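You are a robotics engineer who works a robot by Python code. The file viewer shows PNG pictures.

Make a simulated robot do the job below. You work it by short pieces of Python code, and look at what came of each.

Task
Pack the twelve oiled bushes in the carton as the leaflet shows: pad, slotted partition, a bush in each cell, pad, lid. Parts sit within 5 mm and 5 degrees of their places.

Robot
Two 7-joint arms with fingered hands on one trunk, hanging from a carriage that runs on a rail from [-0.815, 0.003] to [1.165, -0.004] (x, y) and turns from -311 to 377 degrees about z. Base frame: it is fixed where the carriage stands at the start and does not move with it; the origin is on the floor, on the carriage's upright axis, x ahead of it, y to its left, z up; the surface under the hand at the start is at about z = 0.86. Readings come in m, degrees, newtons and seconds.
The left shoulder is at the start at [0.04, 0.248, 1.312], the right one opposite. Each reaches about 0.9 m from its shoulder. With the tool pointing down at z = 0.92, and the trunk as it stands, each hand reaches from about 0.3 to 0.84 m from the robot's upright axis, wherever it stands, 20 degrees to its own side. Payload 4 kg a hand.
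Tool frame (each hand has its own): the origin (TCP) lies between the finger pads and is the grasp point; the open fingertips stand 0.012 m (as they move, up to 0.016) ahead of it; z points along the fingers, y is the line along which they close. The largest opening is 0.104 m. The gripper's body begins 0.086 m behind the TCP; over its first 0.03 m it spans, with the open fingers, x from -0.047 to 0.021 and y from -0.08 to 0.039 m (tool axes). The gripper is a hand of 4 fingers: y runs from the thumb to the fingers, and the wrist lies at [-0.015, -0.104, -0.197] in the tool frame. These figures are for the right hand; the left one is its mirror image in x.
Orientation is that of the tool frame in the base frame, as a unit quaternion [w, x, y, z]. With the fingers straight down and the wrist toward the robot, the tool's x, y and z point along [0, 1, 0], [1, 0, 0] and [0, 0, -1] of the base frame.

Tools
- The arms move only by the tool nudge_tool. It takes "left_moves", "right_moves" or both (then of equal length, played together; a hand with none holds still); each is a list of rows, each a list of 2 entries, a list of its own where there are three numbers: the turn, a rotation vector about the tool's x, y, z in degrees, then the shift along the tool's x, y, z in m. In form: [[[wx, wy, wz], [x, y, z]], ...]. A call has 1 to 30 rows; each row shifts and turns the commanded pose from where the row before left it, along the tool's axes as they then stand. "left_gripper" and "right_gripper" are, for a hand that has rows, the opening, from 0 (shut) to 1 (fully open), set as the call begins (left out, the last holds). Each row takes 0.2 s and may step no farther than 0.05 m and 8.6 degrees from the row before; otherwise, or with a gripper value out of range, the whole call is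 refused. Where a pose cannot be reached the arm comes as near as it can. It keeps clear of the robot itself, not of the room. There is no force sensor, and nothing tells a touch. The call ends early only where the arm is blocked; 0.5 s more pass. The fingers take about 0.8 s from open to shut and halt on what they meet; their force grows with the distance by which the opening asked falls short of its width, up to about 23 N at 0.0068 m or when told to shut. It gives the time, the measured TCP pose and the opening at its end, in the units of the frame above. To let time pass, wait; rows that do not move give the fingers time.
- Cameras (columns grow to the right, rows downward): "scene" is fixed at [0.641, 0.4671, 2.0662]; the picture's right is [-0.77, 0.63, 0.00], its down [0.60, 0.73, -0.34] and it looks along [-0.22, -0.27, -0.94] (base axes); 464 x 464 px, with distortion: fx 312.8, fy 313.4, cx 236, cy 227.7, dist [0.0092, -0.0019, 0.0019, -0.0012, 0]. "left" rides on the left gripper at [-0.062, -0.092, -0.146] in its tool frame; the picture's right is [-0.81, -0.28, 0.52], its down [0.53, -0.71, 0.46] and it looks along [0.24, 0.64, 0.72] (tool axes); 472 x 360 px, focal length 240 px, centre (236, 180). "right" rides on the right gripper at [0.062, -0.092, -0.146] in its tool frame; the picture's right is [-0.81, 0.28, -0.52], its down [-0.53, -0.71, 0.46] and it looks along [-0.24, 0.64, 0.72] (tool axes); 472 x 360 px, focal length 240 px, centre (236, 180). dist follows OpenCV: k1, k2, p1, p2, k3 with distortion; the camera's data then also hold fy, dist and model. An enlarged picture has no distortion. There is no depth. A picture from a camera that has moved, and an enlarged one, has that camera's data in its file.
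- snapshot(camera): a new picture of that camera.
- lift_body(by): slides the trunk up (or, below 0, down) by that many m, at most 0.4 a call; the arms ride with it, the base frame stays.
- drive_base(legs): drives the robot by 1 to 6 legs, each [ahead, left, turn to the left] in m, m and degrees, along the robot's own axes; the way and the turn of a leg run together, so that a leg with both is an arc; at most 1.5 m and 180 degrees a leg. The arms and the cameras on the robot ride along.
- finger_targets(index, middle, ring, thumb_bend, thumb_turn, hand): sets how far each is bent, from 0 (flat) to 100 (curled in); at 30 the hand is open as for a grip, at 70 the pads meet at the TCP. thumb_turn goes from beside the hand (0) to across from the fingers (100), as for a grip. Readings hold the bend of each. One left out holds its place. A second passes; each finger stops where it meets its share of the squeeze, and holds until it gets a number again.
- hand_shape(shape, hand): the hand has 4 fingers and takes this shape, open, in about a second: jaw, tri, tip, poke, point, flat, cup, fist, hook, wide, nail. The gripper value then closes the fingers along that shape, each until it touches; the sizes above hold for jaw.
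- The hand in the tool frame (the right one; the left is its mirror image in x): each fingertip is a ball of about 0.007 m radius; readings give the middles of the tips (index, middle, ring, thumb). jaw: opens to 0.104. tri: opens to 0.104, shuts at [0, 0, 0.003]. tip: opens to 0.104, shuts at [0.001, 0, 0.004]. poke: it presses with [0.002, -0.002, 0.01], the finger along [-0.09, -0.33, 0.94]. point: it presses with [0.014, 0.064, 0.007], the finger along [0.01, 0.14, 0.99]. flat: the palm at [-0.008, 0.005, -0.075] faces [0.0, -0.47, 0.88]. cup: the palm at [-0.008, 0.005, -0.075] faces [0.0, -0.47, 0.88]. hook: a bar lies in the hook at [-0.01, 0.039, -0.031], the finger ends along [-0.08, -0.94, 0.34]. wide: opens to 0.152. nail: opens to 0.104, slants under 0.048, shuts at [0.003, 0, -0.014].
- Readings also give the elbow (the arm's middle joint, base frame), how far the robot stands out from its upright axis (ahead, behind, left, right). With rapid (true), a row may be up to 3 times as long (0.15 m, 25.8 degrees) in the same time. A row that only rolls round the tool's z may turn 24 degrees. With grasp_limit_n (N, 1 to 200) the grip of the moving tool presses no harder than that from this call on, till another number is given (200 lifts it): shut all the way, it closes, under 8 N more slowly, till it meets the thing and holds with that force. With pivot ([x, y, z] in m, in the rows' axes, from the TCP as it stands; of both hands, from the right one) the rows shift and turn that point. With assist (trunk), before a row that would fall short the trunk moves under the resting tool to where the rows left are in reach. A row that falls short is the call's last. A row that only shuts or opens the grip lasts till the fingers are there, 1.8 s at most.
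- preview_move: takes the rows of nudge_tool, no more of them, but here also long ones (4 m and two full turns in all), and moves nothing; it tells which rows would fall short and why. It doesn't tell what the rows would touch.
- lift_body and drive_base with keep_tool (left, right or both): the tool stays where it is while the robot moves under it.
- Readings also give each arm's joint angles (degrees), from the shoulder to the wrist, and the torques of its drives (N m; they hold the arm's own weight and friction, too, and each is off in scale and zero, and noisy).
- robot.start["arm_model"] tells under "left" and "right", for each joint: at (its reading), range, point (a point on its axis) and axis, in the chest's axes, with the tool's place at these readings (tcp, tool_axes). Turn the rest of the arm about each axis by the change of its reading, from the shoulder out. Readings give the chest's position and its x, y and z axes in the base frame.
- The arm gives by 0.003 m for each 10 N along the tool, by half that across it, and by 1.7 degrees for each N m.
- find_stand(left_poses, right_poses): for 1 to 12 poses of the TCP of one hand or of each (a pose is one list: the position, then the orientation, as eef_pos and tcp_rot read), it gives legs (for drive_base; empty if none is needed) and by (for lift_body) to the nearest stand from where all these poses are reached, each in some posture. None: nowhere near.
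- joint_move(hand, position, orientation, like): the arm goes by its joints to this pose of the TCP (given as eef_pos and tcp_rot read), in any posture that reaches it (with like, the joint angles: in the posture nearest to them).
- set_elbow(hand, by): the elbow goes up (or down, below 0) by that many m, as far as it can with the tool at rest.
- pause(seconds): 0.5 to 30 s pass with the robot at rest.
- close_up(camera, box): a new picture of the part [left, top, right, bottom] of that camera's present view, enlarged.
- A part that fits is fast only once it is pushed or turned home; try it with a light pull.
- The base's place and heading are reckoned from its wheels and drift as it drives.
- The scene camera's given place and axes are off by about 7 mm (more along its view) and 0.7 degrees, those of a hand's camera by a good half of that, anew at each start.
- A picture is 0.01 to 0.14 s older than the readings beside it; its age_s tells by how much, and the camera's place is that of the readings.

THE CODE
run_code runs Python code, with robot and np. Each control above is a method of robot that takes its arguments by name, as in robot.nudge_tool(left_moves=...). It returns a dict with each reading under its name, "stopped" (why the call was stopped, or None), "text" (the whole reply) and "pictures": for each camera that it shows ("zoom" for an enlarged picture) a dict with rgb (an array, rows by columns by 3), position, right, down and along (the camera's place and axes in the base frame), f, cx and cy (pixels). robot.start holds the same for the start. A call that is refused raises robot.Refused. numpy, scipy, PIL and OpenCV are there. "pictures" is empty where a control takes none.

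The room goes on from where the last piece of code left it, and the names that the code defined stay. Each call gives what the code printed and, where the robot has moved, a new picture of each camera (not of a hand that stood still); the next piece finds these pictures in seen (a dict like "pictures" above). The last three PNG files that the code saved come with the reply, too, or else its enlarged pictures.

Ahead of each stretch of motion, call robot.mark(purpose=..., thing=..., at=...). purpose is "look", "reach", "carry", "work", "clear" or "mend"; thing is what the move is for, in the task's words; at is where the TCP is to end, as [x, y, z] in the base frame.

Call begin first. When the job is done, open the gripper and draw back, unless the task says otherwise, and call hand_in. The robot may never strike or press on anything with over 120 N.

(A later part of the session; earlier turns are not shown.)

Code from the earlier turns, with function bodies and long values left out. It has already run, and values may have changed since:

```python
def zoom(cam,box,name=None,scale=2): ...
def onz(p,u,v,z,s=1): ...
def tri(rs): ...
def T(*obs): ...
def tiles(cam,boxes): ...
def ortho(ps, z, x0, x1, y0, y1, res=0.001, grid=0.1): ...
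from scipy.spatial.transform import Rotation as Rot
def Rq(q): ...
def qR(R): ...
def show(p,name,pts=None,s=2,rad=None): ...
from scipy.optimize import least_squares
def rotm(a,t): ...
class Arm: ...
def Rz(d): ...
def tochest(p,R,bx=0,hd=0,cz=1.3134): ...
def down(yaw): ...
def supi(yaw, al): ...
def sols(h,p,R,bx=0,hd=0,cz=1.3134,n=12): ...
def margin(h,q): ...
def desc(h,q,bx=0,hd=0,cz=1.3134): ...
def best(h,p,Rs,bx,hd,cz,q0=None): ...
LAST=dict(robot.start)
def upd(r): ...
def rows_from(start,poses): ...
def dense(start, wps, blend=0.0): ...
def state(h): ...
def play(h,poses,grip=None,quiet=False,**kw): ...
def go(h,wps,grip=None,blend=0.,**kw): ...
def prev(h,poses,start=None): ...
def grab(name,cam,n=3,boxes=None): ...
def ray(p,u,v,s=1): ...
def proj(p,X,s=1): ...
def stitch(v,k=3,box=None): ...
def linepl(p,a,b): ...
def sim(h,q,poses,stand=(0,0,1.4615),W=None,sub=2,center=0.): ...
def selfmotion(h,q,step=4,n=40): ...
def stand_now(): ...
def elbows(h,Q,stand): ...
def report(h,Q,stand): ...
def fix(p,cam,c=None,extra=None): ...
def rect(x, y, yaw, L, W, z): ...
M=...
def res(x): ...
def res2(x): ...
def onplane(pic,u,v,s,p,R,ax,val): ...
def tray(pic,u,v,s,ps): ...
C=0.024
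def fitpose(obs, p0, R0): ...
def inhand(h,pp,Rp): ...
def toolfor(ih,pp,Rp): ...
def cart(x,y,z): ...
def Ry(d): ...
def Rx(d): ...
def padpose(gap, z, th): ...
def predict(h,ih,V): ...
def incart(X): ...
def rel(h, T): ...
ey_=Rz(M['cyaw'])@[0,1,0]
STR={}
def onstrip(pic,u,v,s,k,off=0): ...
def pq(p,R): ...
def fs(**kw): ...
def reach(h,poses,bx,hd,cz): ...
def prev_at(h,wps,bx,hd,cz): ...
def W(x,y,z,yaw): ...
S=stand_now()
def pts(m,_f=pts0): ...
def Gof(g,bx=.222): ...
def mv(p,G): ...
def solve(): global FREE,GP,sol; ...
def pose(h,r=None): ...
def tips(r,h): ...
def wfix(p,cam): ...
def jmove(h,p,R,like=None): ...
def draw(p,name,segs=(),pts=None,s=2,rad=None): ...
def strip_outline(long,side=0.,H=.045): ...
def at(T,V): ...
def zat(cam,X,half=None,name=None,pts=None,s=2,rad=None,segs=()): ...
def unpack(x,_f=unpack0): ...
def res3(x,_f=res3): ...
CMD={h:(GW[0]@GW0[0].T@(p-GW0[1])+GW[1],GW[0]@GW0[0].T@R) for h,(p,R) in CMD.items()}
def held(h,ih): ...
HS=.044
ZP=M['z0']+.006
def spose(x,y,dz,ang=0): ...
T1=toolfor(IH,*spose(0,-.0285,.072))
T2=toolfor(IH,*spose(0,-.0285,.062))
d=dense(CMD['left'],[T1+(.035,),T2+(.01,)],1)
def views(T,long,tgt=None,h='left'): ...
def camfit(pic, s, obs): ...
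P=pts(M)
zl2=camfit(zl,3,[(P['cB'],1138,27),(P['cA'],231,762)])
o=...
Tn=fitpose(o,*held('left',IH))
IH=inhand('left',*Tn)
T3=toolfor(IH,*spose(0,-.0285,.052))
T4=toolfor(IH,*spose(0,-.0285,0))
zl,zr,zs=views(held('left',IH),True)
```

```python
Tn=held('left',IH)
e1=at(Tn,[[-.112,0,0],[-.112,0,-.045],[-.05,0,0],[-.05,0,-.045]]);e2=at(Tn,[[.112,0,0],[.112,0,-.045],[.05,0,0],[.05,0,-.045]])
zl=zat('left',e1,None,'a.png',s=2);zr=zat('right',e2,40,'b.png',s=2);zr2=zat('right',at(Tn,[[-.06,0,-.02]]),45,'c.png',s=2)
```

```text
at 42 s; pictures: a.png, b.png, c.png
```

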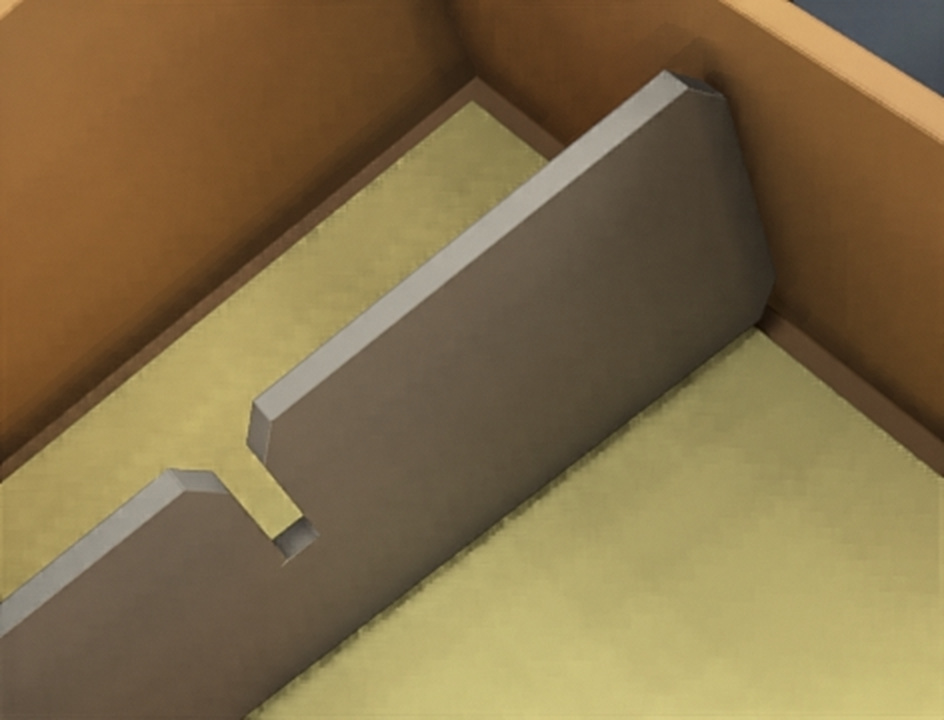

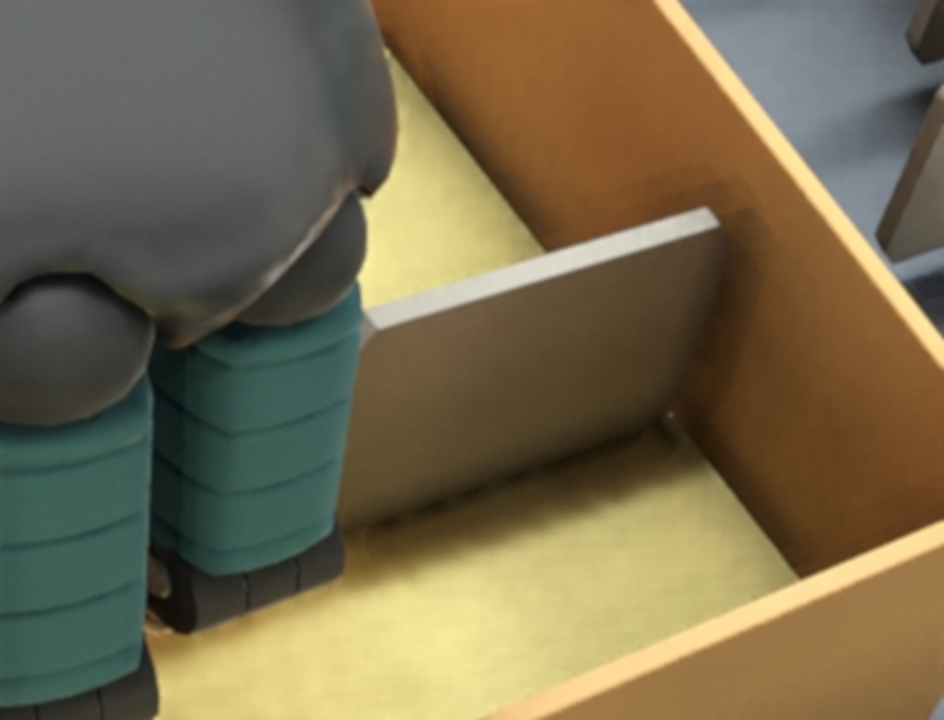

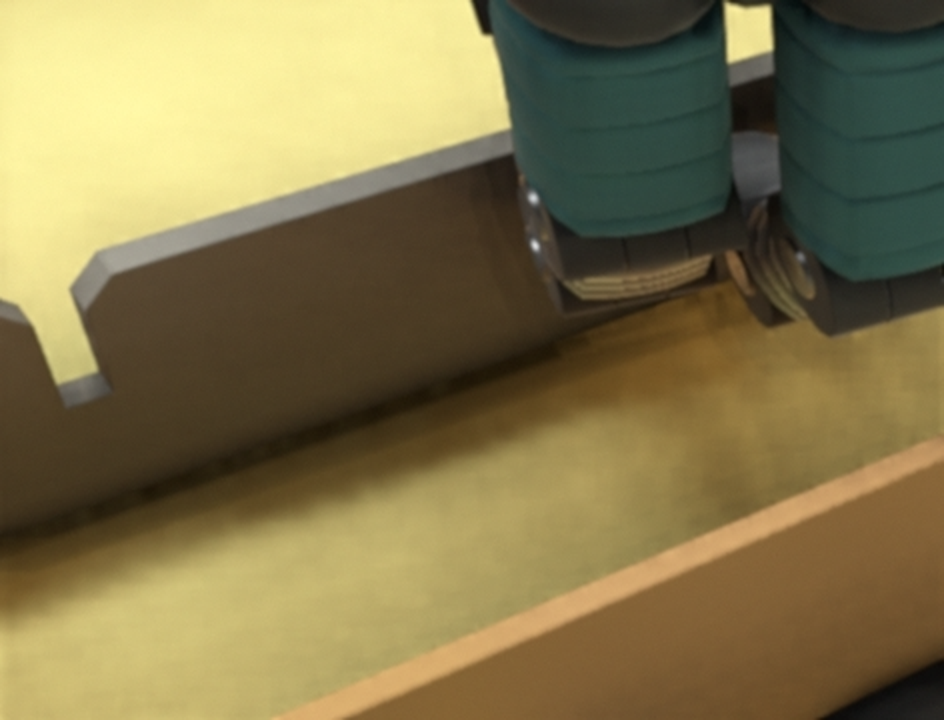

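```python
def cplane(pic,a_,b_,s):
    o,d1=ray(pic,*a_,s);_,d2=ray(pic,*b_,s);n=np.cross(d1,d2)@Rz(M['cyaw']);return n/np.linalg.norm(n),incart(o)[0]
def edge(pl,pr,x,t=.003):
    A=np.array([pl[0][1:],pr[0][1:]]);b=[pl[0]@(pl[1]-[x,t/2,0]),pr[0]@(pr[1]-[x,-t/2,0])];return np.linalg.solve(A,b)
top=edge(cplane(zl,(688,89),(272,421),2),cplane(zr2,(110,275),(510,153),2),-.055)
bot=edge(cplane(zl,(755,327),(245,718),2),cplane(zr2,(0,530),(540,335),2),-.055)
print(top,bot,top-bot)
for u,v in [(472,101),(755,327)]:print(incart(onz(zl,u,v,ZP,2)))
print(incart(onz(zl,475,77,M['z0']+.003,2)))
for u,v in [(688,89),(272,421),(724,99),(776,275),(755,327),(284,563),(319,534),(186,489),(229,493),(266,462)]:print(onplane(zl,u,v,2,*Tn,1,.0015)*1e3)
```

```text
[-0.0289  0.9089] [-0.0301  0.8678] [0.0012 0.0411]
[[-0.1083 -0.078   0.8666]]
[[-0.1083 -0.029   0.8666]]
[[-0.1117 -0.0833  0.8636]]
[-108.4189    1.5       0.4643]
[-62.1862   1.5      0.6365]
[-111.1729    1.5      -4.0608]
[-110.5625    1.5     -33.0899]
[-106.7811    1.5     -38.5916]
[-54.552    1.5    -18.9967]
[-59.0319   1.5    -18.7907]
[-52.1961   1.5      0.75  ]
[-54.9463   1.5     -3.9438]
[-59.4284   1.5     -3.7608]
at 42 s; pictures: none, as the robot has not moved
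```

```python
HS=.042
def strip_outline(long,side=0.,H=.042,_f=strip_outline): return _f(long,side,H)
p,R=CMD['left'];yaw_now=np.degrees(np.arctan2(R[1,1],R[0,1]));print(yaw_now,incart(p),incart(pose('left')[0]))
go('left',[(p+[0,0,-.0012]+.0003*ey_,down(yaw_now),.002)])
pm=incart(pose('left')[0])[0];pc=incart(CMD['left'][0])[0];print(pm,pc)
pt=cart(pc[0],-.029-(pm[1]-pc[1]),pc[2])
go('left',[(pt,down(M['cyaw']-90),.002,4.5)],grip=0.033);print(LAST['left_fingertips'],incart(tips(LAST,'left')))
Tn=spose(0,-.0285,0);zl,zr,zs=views(Tn,True)
```

```text
-94.70428593922813 [[-0.0064 -0.0302  0.9029]] [[-0.0066 -0.0296  0.9019]]
left t=42.1 pos [0.5113 0.073  0.8998] err mm [-0.7 -0.3 -1.9] deg [ 0.01  0.23 -0.24] w 0.0 q [-1.0, 32.7, -42.2, 104.8, 55.7, -60.6, -62.1] elbow [0.2776, 0.4039, 1.178] chest [0.224, -0.0002, 1.4638] stopped None
[-0.0071 -0.0301  0.8998] [-0.0064 -0.0299  0.9017]
left t=43.0 pos [0.5125 0.0729 0.9007] err mm [ 0.6 -1.5 -1. ] deg [-0.01  0.23 -0.29] w 0.0022 q [-4.6, 32.6, -40.0, 106.8, 51.1, -56.9, -54.4] elbow [0.2648, 0.4057, 1.1764] chest [0.224, -0.0014, 1.4615] stopped None
[[-0.0056, 0.0091, 0.0047], [0.0109, 0.0083, 0.0049], [0.0266, 0.0051, 0.0], [0.0001, -0.0094, 0.0025]] [[-0.0116 -0.0393  0.896 ]
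 [ 0.0049 -0.0386  0.8958]
 [ 0.0207 -0.0355  0.9006]
 [-0.0058 -0.0209  0.8982]]
at 43 s; pictures: scene, left, a.png, b.png, c.png
```

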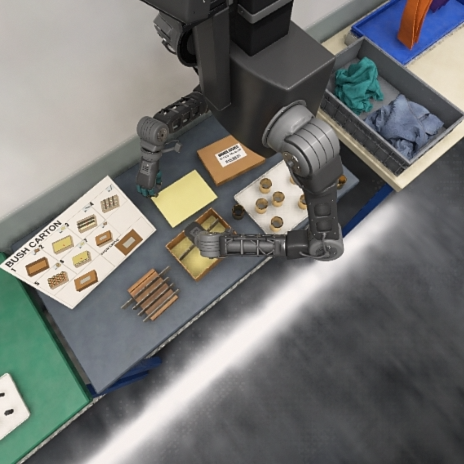

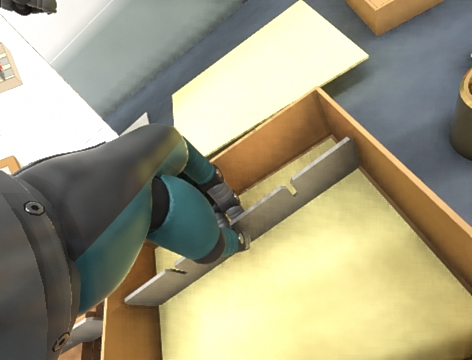

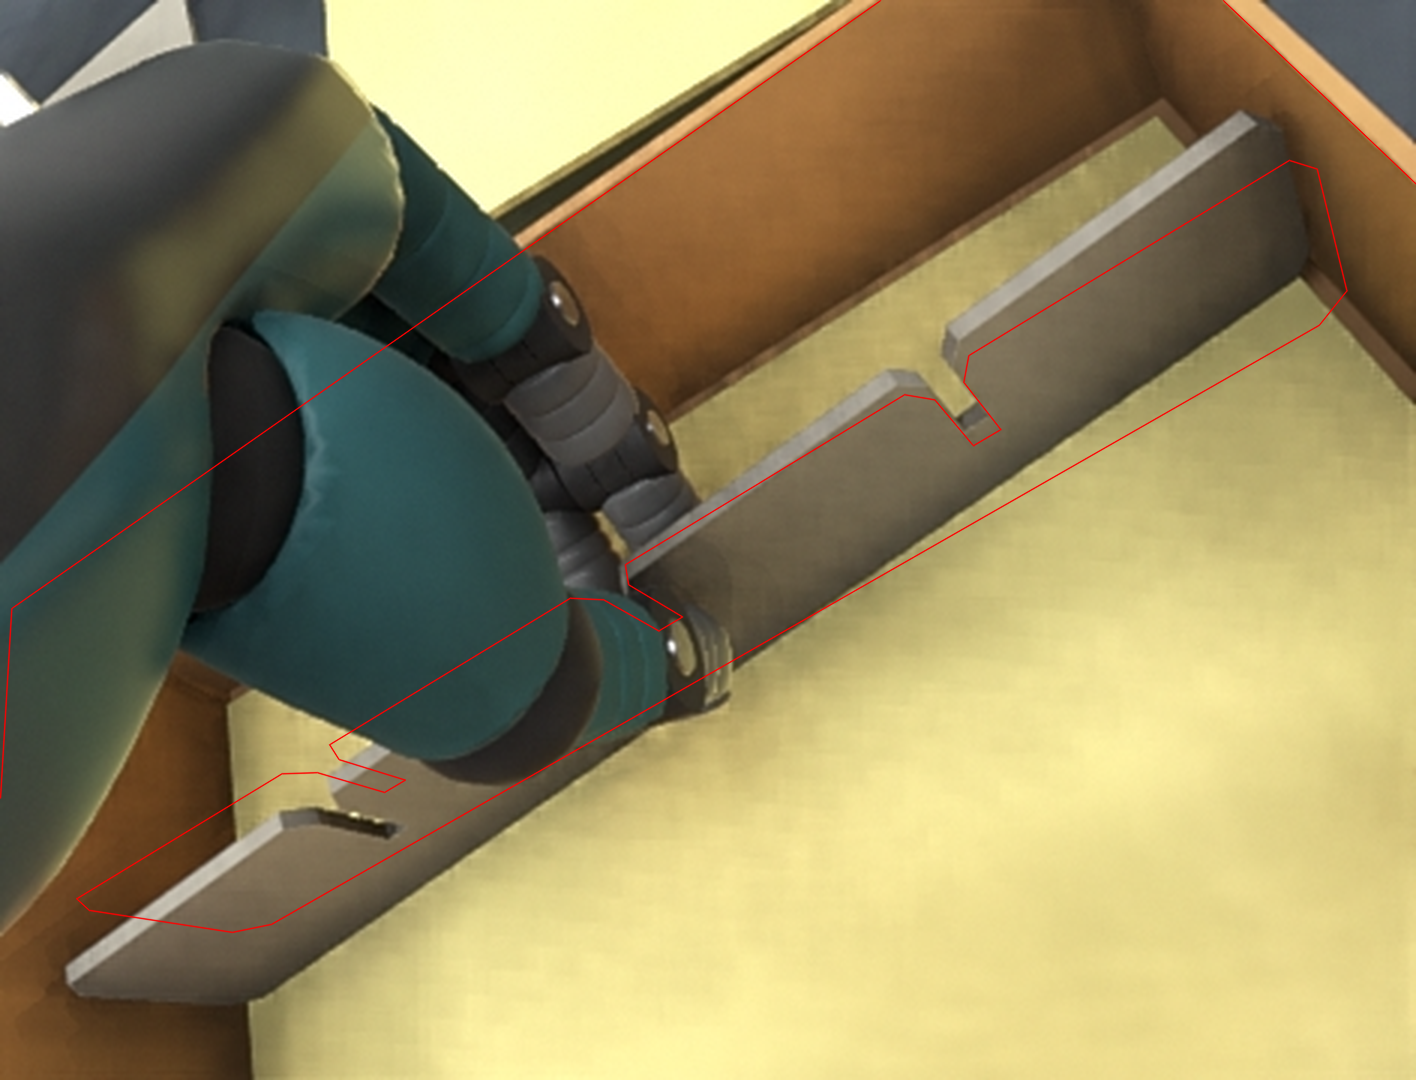

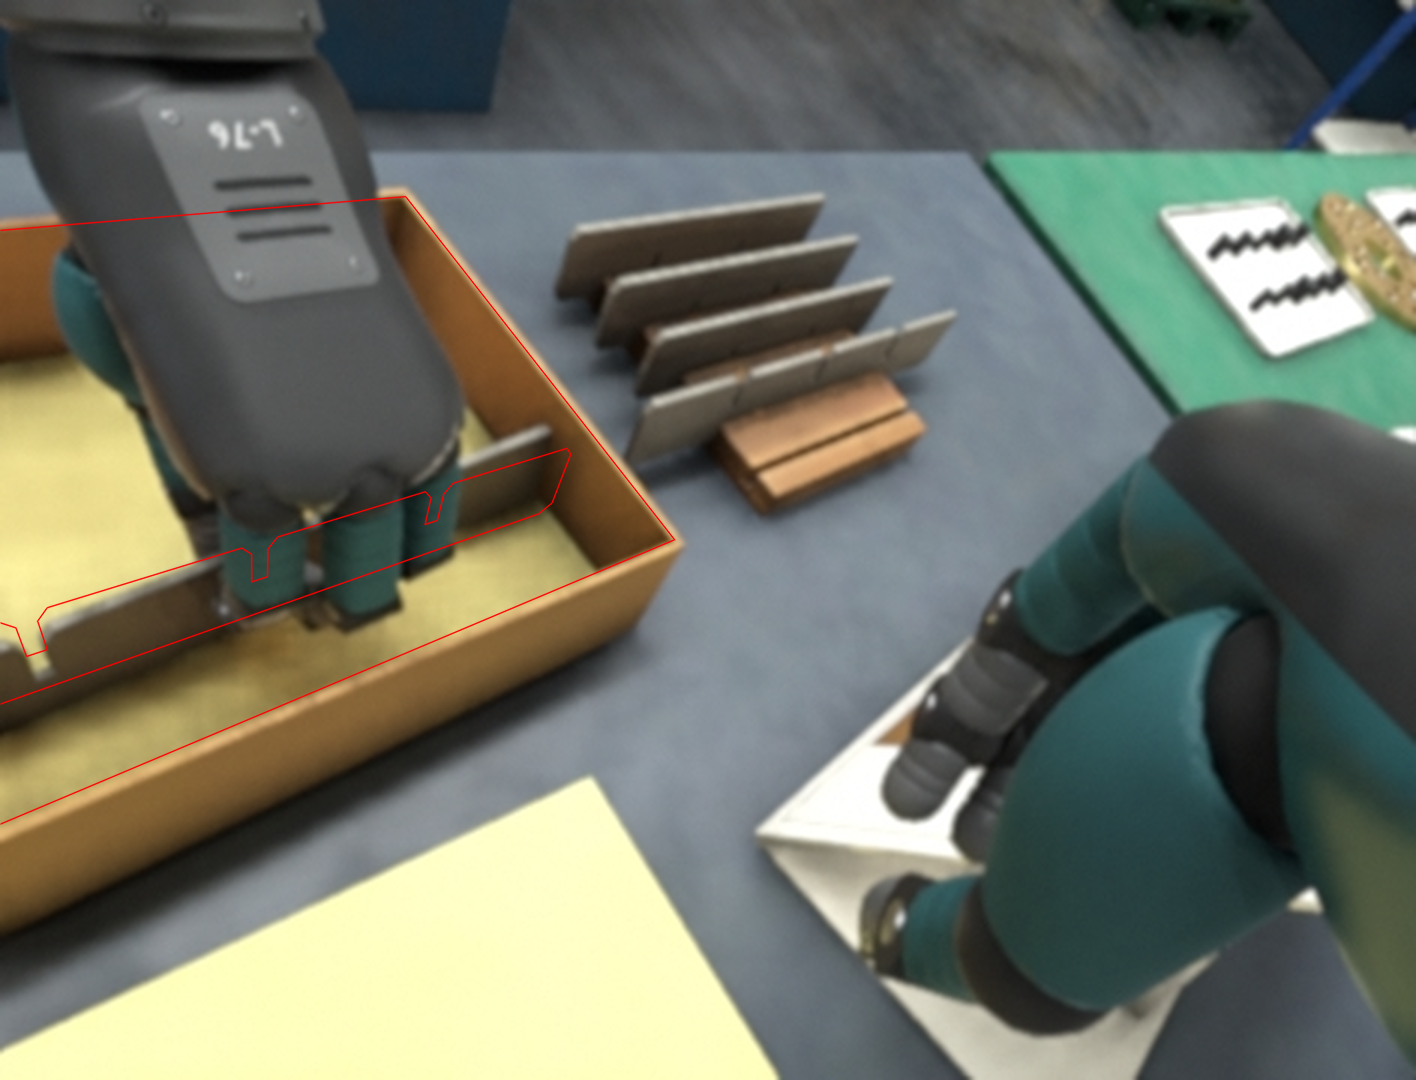

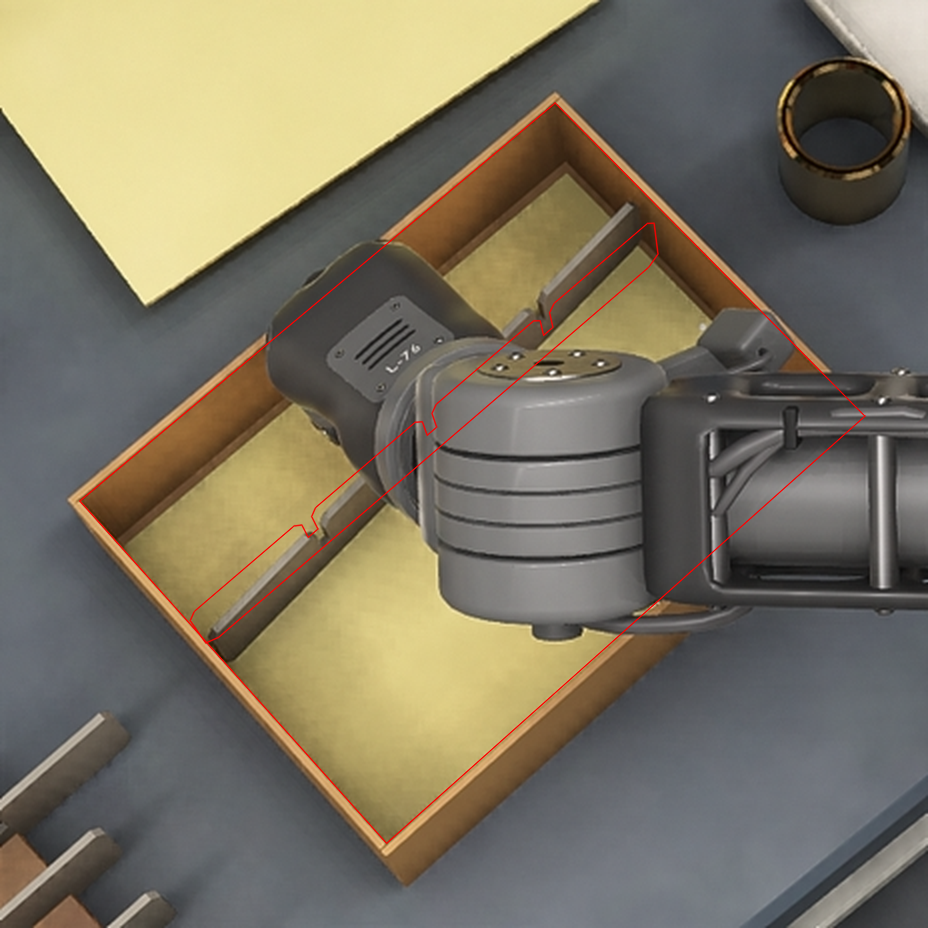

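```python
robot.mark(purpose='mend',thing='long partition strip',at=pt.tolist())
pt2=cart(pc[0],-.0295,pc[2]+.0005)
go('left',[(pt2,down(-94.7),.002,3.)],grip=0,grasp_limit_n=3);print(LAST['left_fingertips'],incart(tips(LAST,'left')))
zl,zr,zs=views(Tn,True)
```

```text
left t=44.1 pos [0.5114 0.0732 0.8999] err mm [-0.5 -0.4 -2.3] deg [ 0.11 -0.   -0.01] w 0.0011 q [-0.9, 33.0, -42.5, 105.0, 55.7, -60.3, -61.9] elbow [0.282, 0.4097, 1.1794] chest [0.2239, -0.0014, 1.4615] stopped None
[[-0.0066, 0.0086, 0.0045], [0.0109, 0.0072, 0.0034], [0.0269, 0.0018, 0.0008], [0.0001, -0.0073, 0.0036]] [[-0.0148 -0.0374  0.8954]
 [ 0.0027 -0.0386  0.8965]
 [ 0.0194 -0.0357  0.8991]
 [-0.0058 -0.0227  0.8963]]
at 44 s; pictures: scene, left, a.png, b.png, c.png
```

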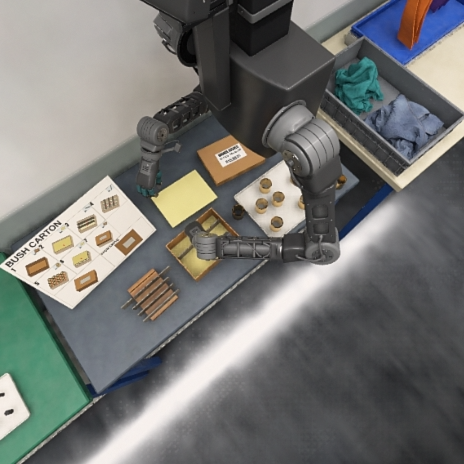

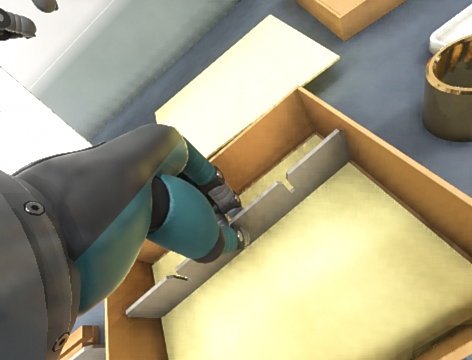

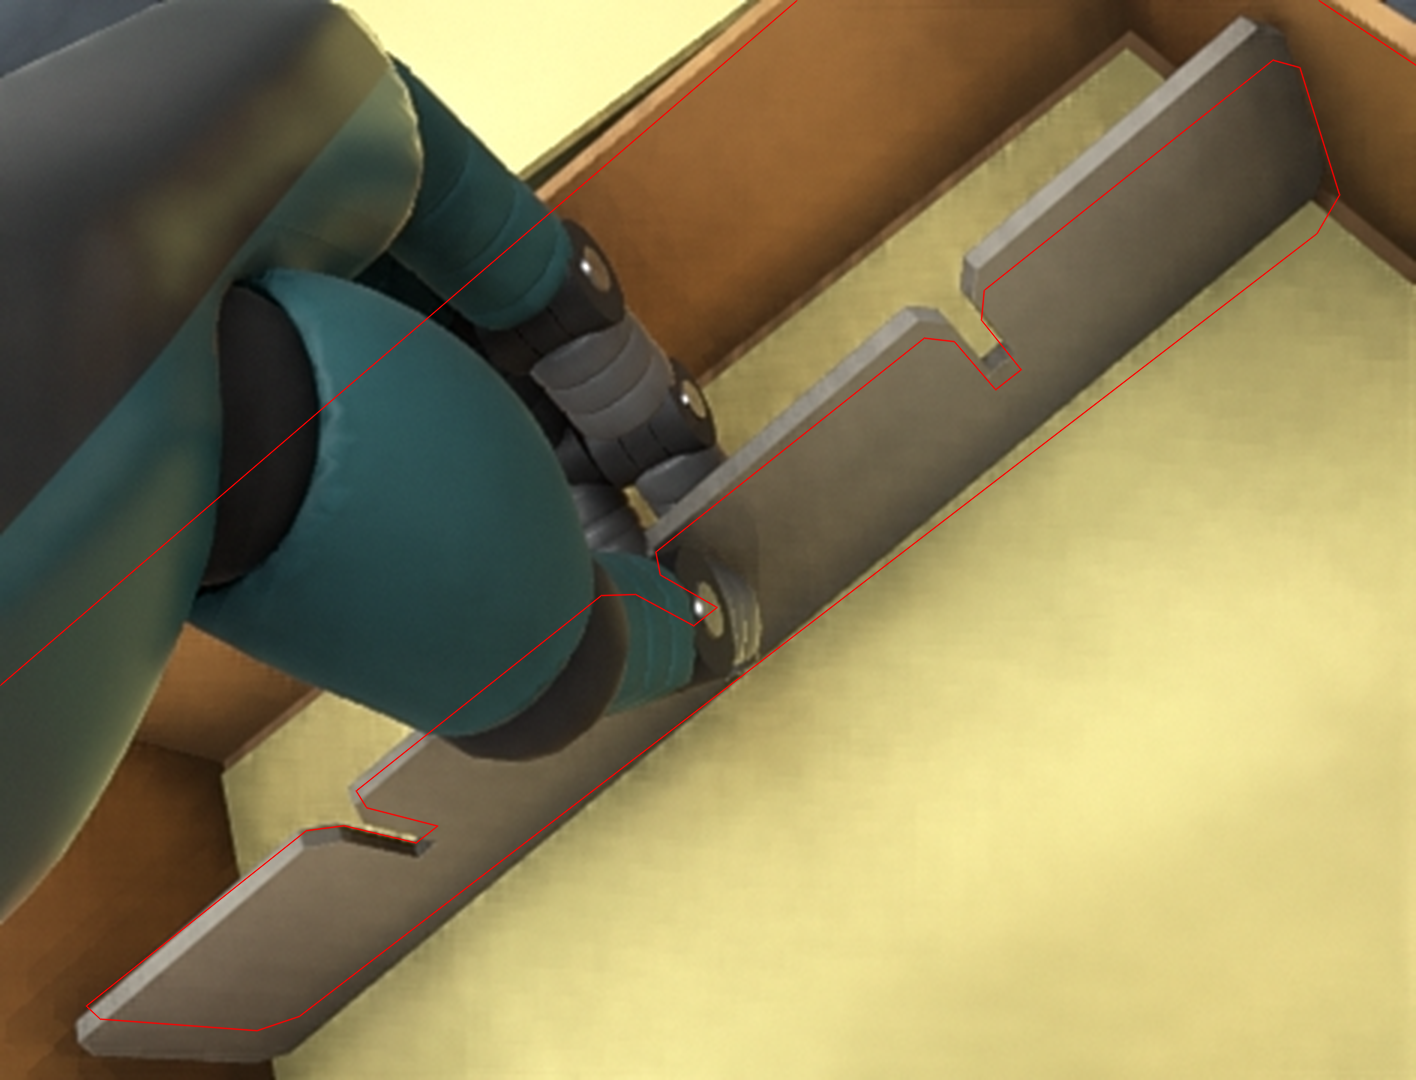

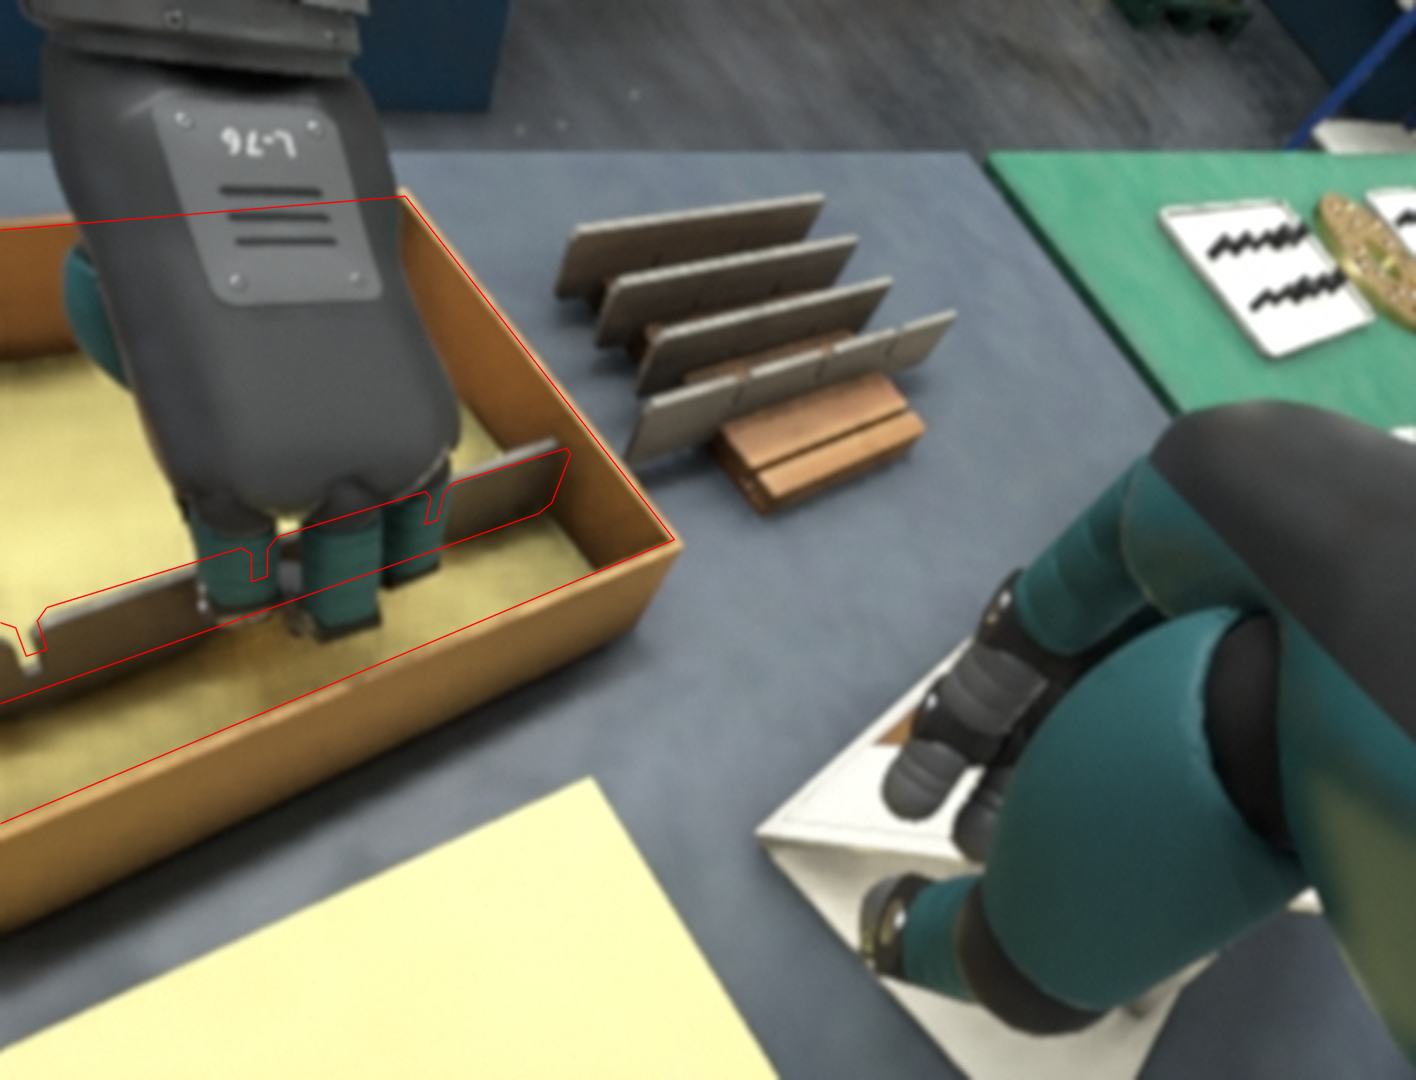

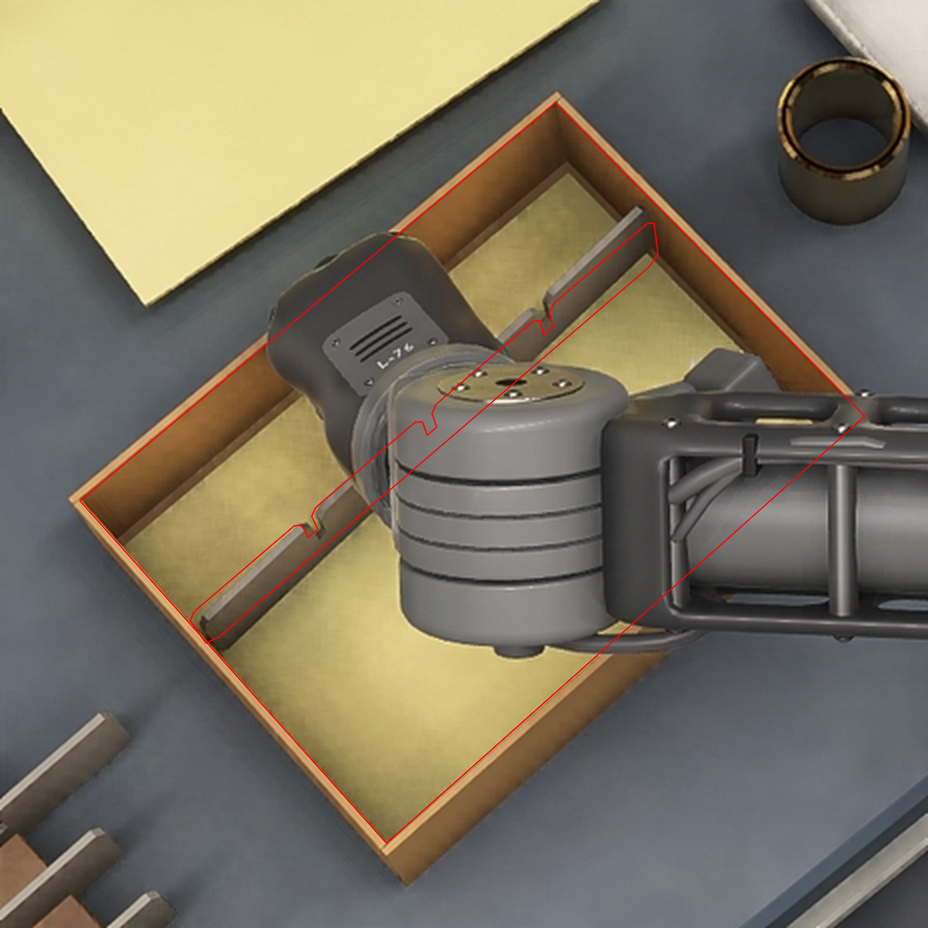

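```python
def topends(zs,a_,b_,s=2,z=None):
    z=z or ZP+HS;A_,B_=incart(onz(zs,*a_,z,s))[0],incart(onz(zs,*b_,z,s))[0];d_=A_-B_
    print('ends',A_[:2]*1e3,B_[:2]*1e3,'mid',(A_+B_)[:2]*500,'ang',np.degrees(np.arctan2(d_[1],d_[0])));return (A_+B_)/2,np.degrees(np.arctan2(d_[1],d_[0]))
m_,an=topends(zs,(203,622),(638,209))
p,R=CMD['left'];c0=cart(m_[0],m_[1],p[2]);c1=cart(0,-.0285,p[2]);Q=Rz(-an)
go('left',[(c1+Q@(p-c0),Q@R,.002,3.)]);print(LAST['left_fingertips'])
def views2(T,long):
    ol=at(T,strip_outline(long));P=pts(M);rim=[P['ci'+k] for k in 'ABCDA'];sg=[ol,rim]
    return zat('left',ol,None,'a.png',segs=sg,s=2),zat('scene',np.vstack([ol,rim]),None,'c.png',segs=sg)
zl,zs=views2(Tn,True)
```

```text
ends [108.1923 -23.1586] [-109.2713  -34.8546] mid [ -0.5395 -29.0066] ang 3.078624038012757
left t=44.7 pos [0.5124 0.0734 0.9006] err mm [ 0.  -1.1 -1.6] deg [ 0.01  0.11 -0.03] w 0.0011 q [0.5, 33.0, -43.2, 104.1, 57.5, -61.7, -64.7] elbow [0.2863, 0.4081, 1.1791] chest [0.224, -0.0014, 1.4615] stopped None
[[-0.0066, 0.0086, 0.0045], [0.0109, 0.0072, 0.0034], [0.0269, 0.0018, 0.0008], [0.0001, -0.0073, 0.0036]]
at 45 s; pictures: scene, left, a.png, c.png
```

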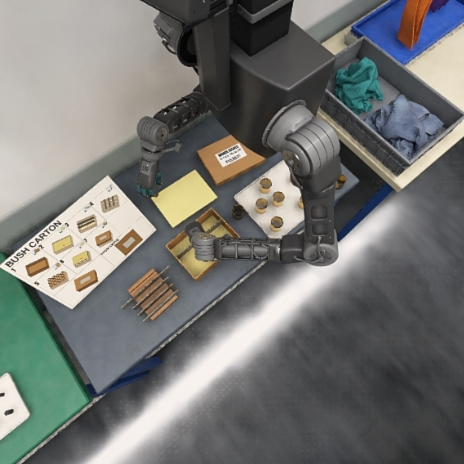

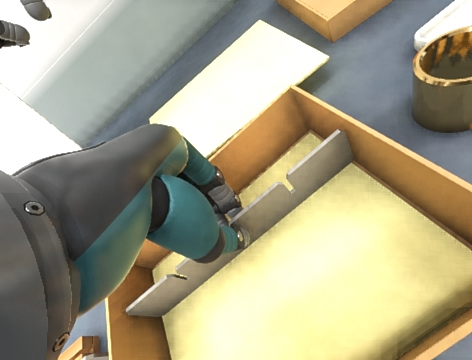

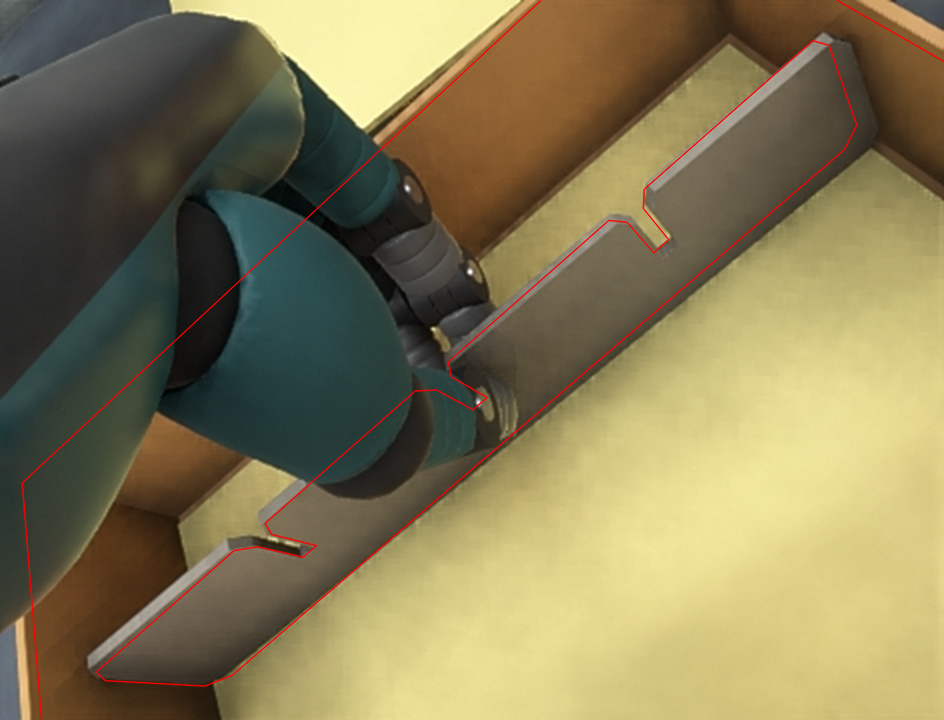

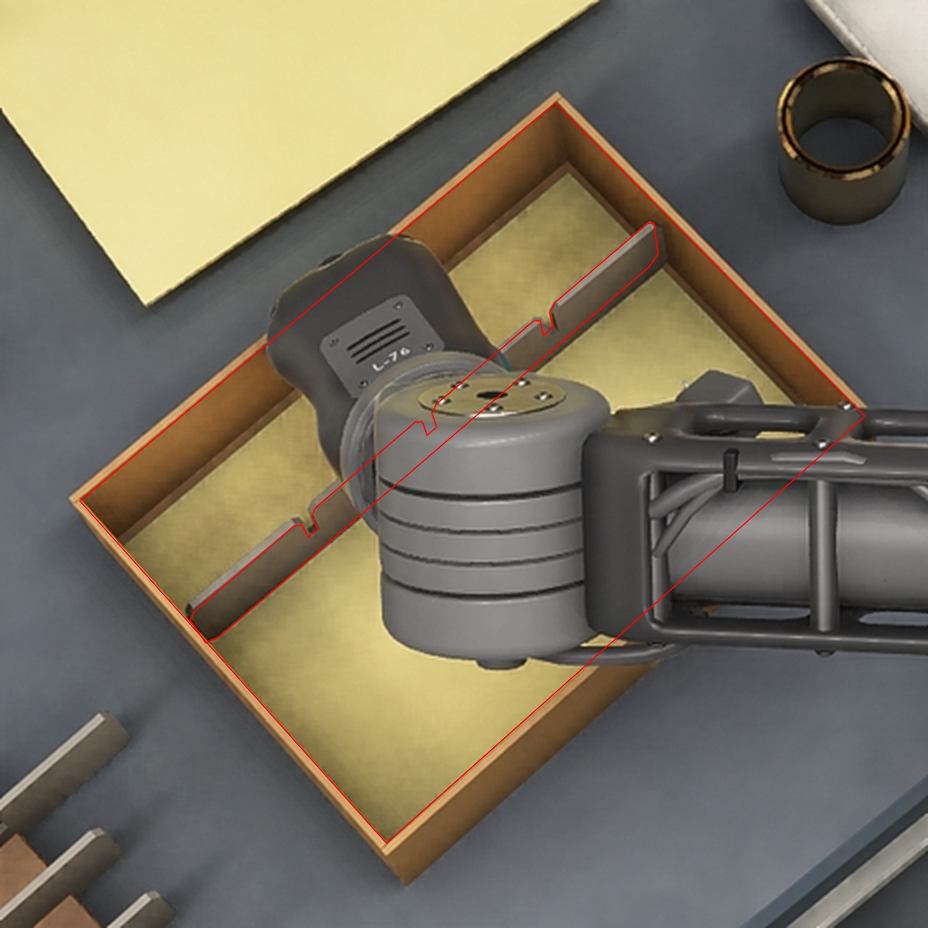

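```python
robot.mark(purpose='clear',thing='long partition strip',at=(CMD['left'][0]+[0,0,.06]).tolist())
play('left',[CMD['left']],grip=0.12);print(LAST['left_fingertips'])
zl,zs=views2(Tn,True)
```

```text
left t=45.8 pos [0.5122 0.0735 0.9005] err mm [-0.2 -1.  -1.7] deg [ 0.01  0.11 -0.03] w 0.0117 q [0.5, 33.0, -43.2, 104.1, 57.5, -61.7, -64.7] elbow [0.2863, 0.4081, 1.1791] chest [0.2239, -0.0014, 1.4615] stopped None
[[-0.0055, 0.0129, 0.0037], [0.0109, 0.0129, 0.003], [0.027, 0.0147, 0.0006], [-0.0001, -0.0141, 0.0025]]
at 46 s; pictures: scene, left, a.png, c.png
```

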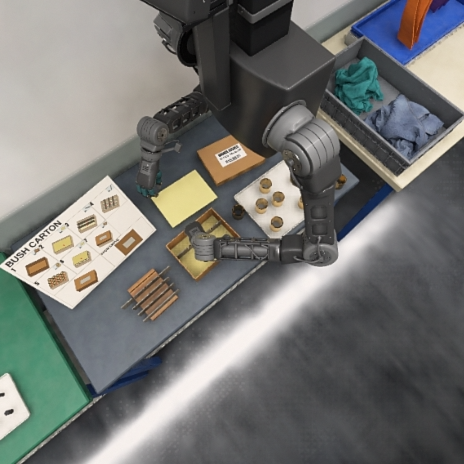

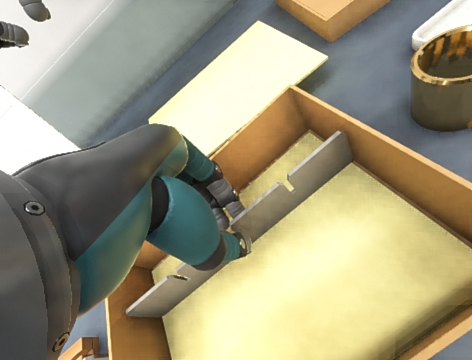

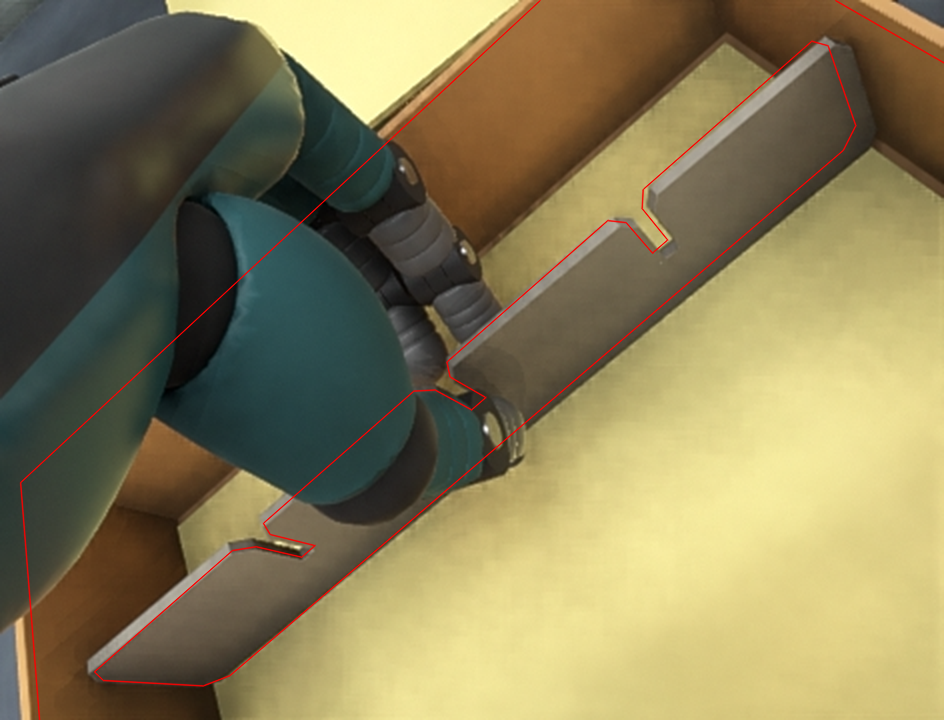

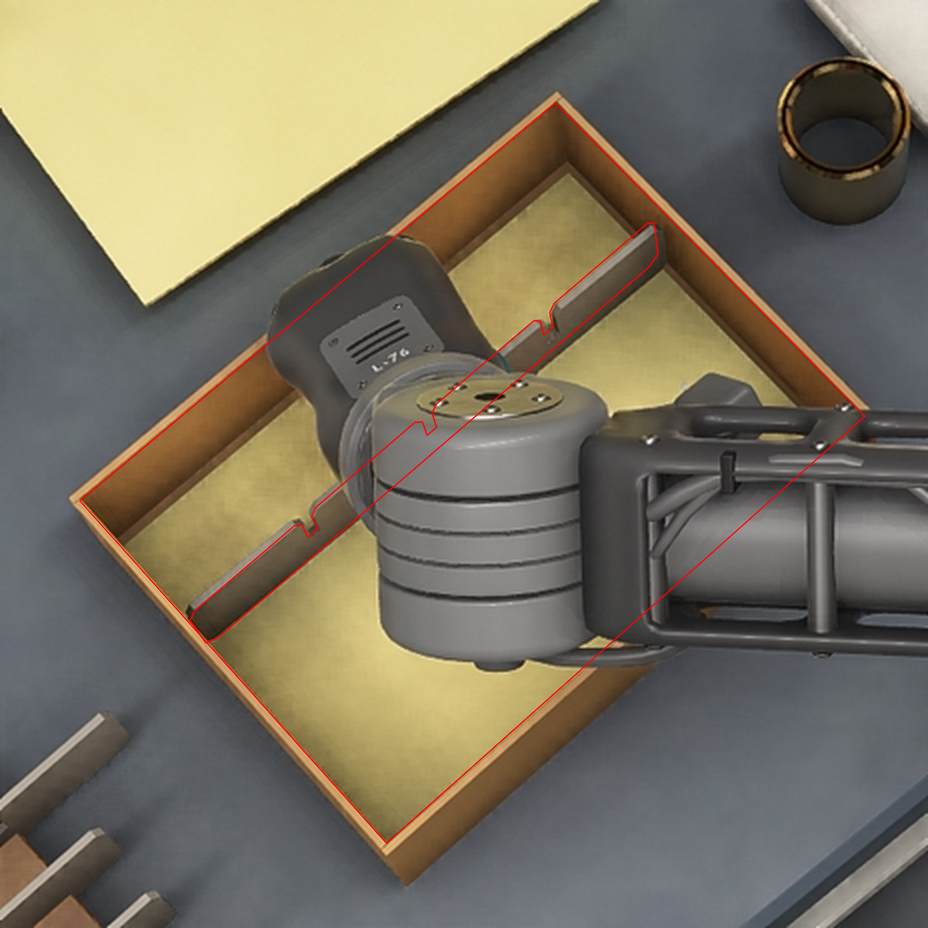

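```python
c,yaw=STR['L2'];SP=(c,Rz(yaw))
TG=(at(SP,[[-.005,-.0005,-.0065]])[0],down(yaw-98.5))
p,R=CMD['left']
go('left',[(p+[0,0,.022],R,.008),(p+[0,0,.05],R,.025)],blend=.3,quiet=True)
robot.mark(purpose='reach',thing='long partition strip',at=TG[0].tolist())
go('left',[(TG[0]+[-.02,0,.05],TG[1],.04),(TG[0]+[0,0,.025],TG[1],.02),TG+(.01,)],blend=1)
print((tips(LAST,'left')-SP[0])@SP[1]*1e3)
ol=at(SP,strip_outline(True,.0015))
zl=zat('left',ol,None,'a.png',segs=[ol],s=2)
ol=at(Tn,strip_outline(True));P=pts(M);rim=[P['ci'+k] for k in 'ABCDA']
zs=zat('scene',np.vstack([ol,rim]),None,'c.png',segs=[ol,rim])
```

```text
left t=50.3 pos [0.775  0.0986 0.903 ] err mm [-0.2 -1.9 -0.6] deg [-0.12 -0.22 -0.16] w 0.0112 q [37.9, 10.6, -38.2, 44.6, 69.8, -69.3, -89.8] elbow [0.4779, 0.2904, 1.2209] chest [0.2239, -0.0014, 1.4614] stopped None
[[-12.6463 -14.3609 -10.8203]
 [  3.3457 -16.2911 -10.8555]
 [ 19.2002 -21.0266  -7.5844]
 [ -3.2466  11.521   -9.6477]]
at 50 s; pictures: scene, left, a.png, c.png
```

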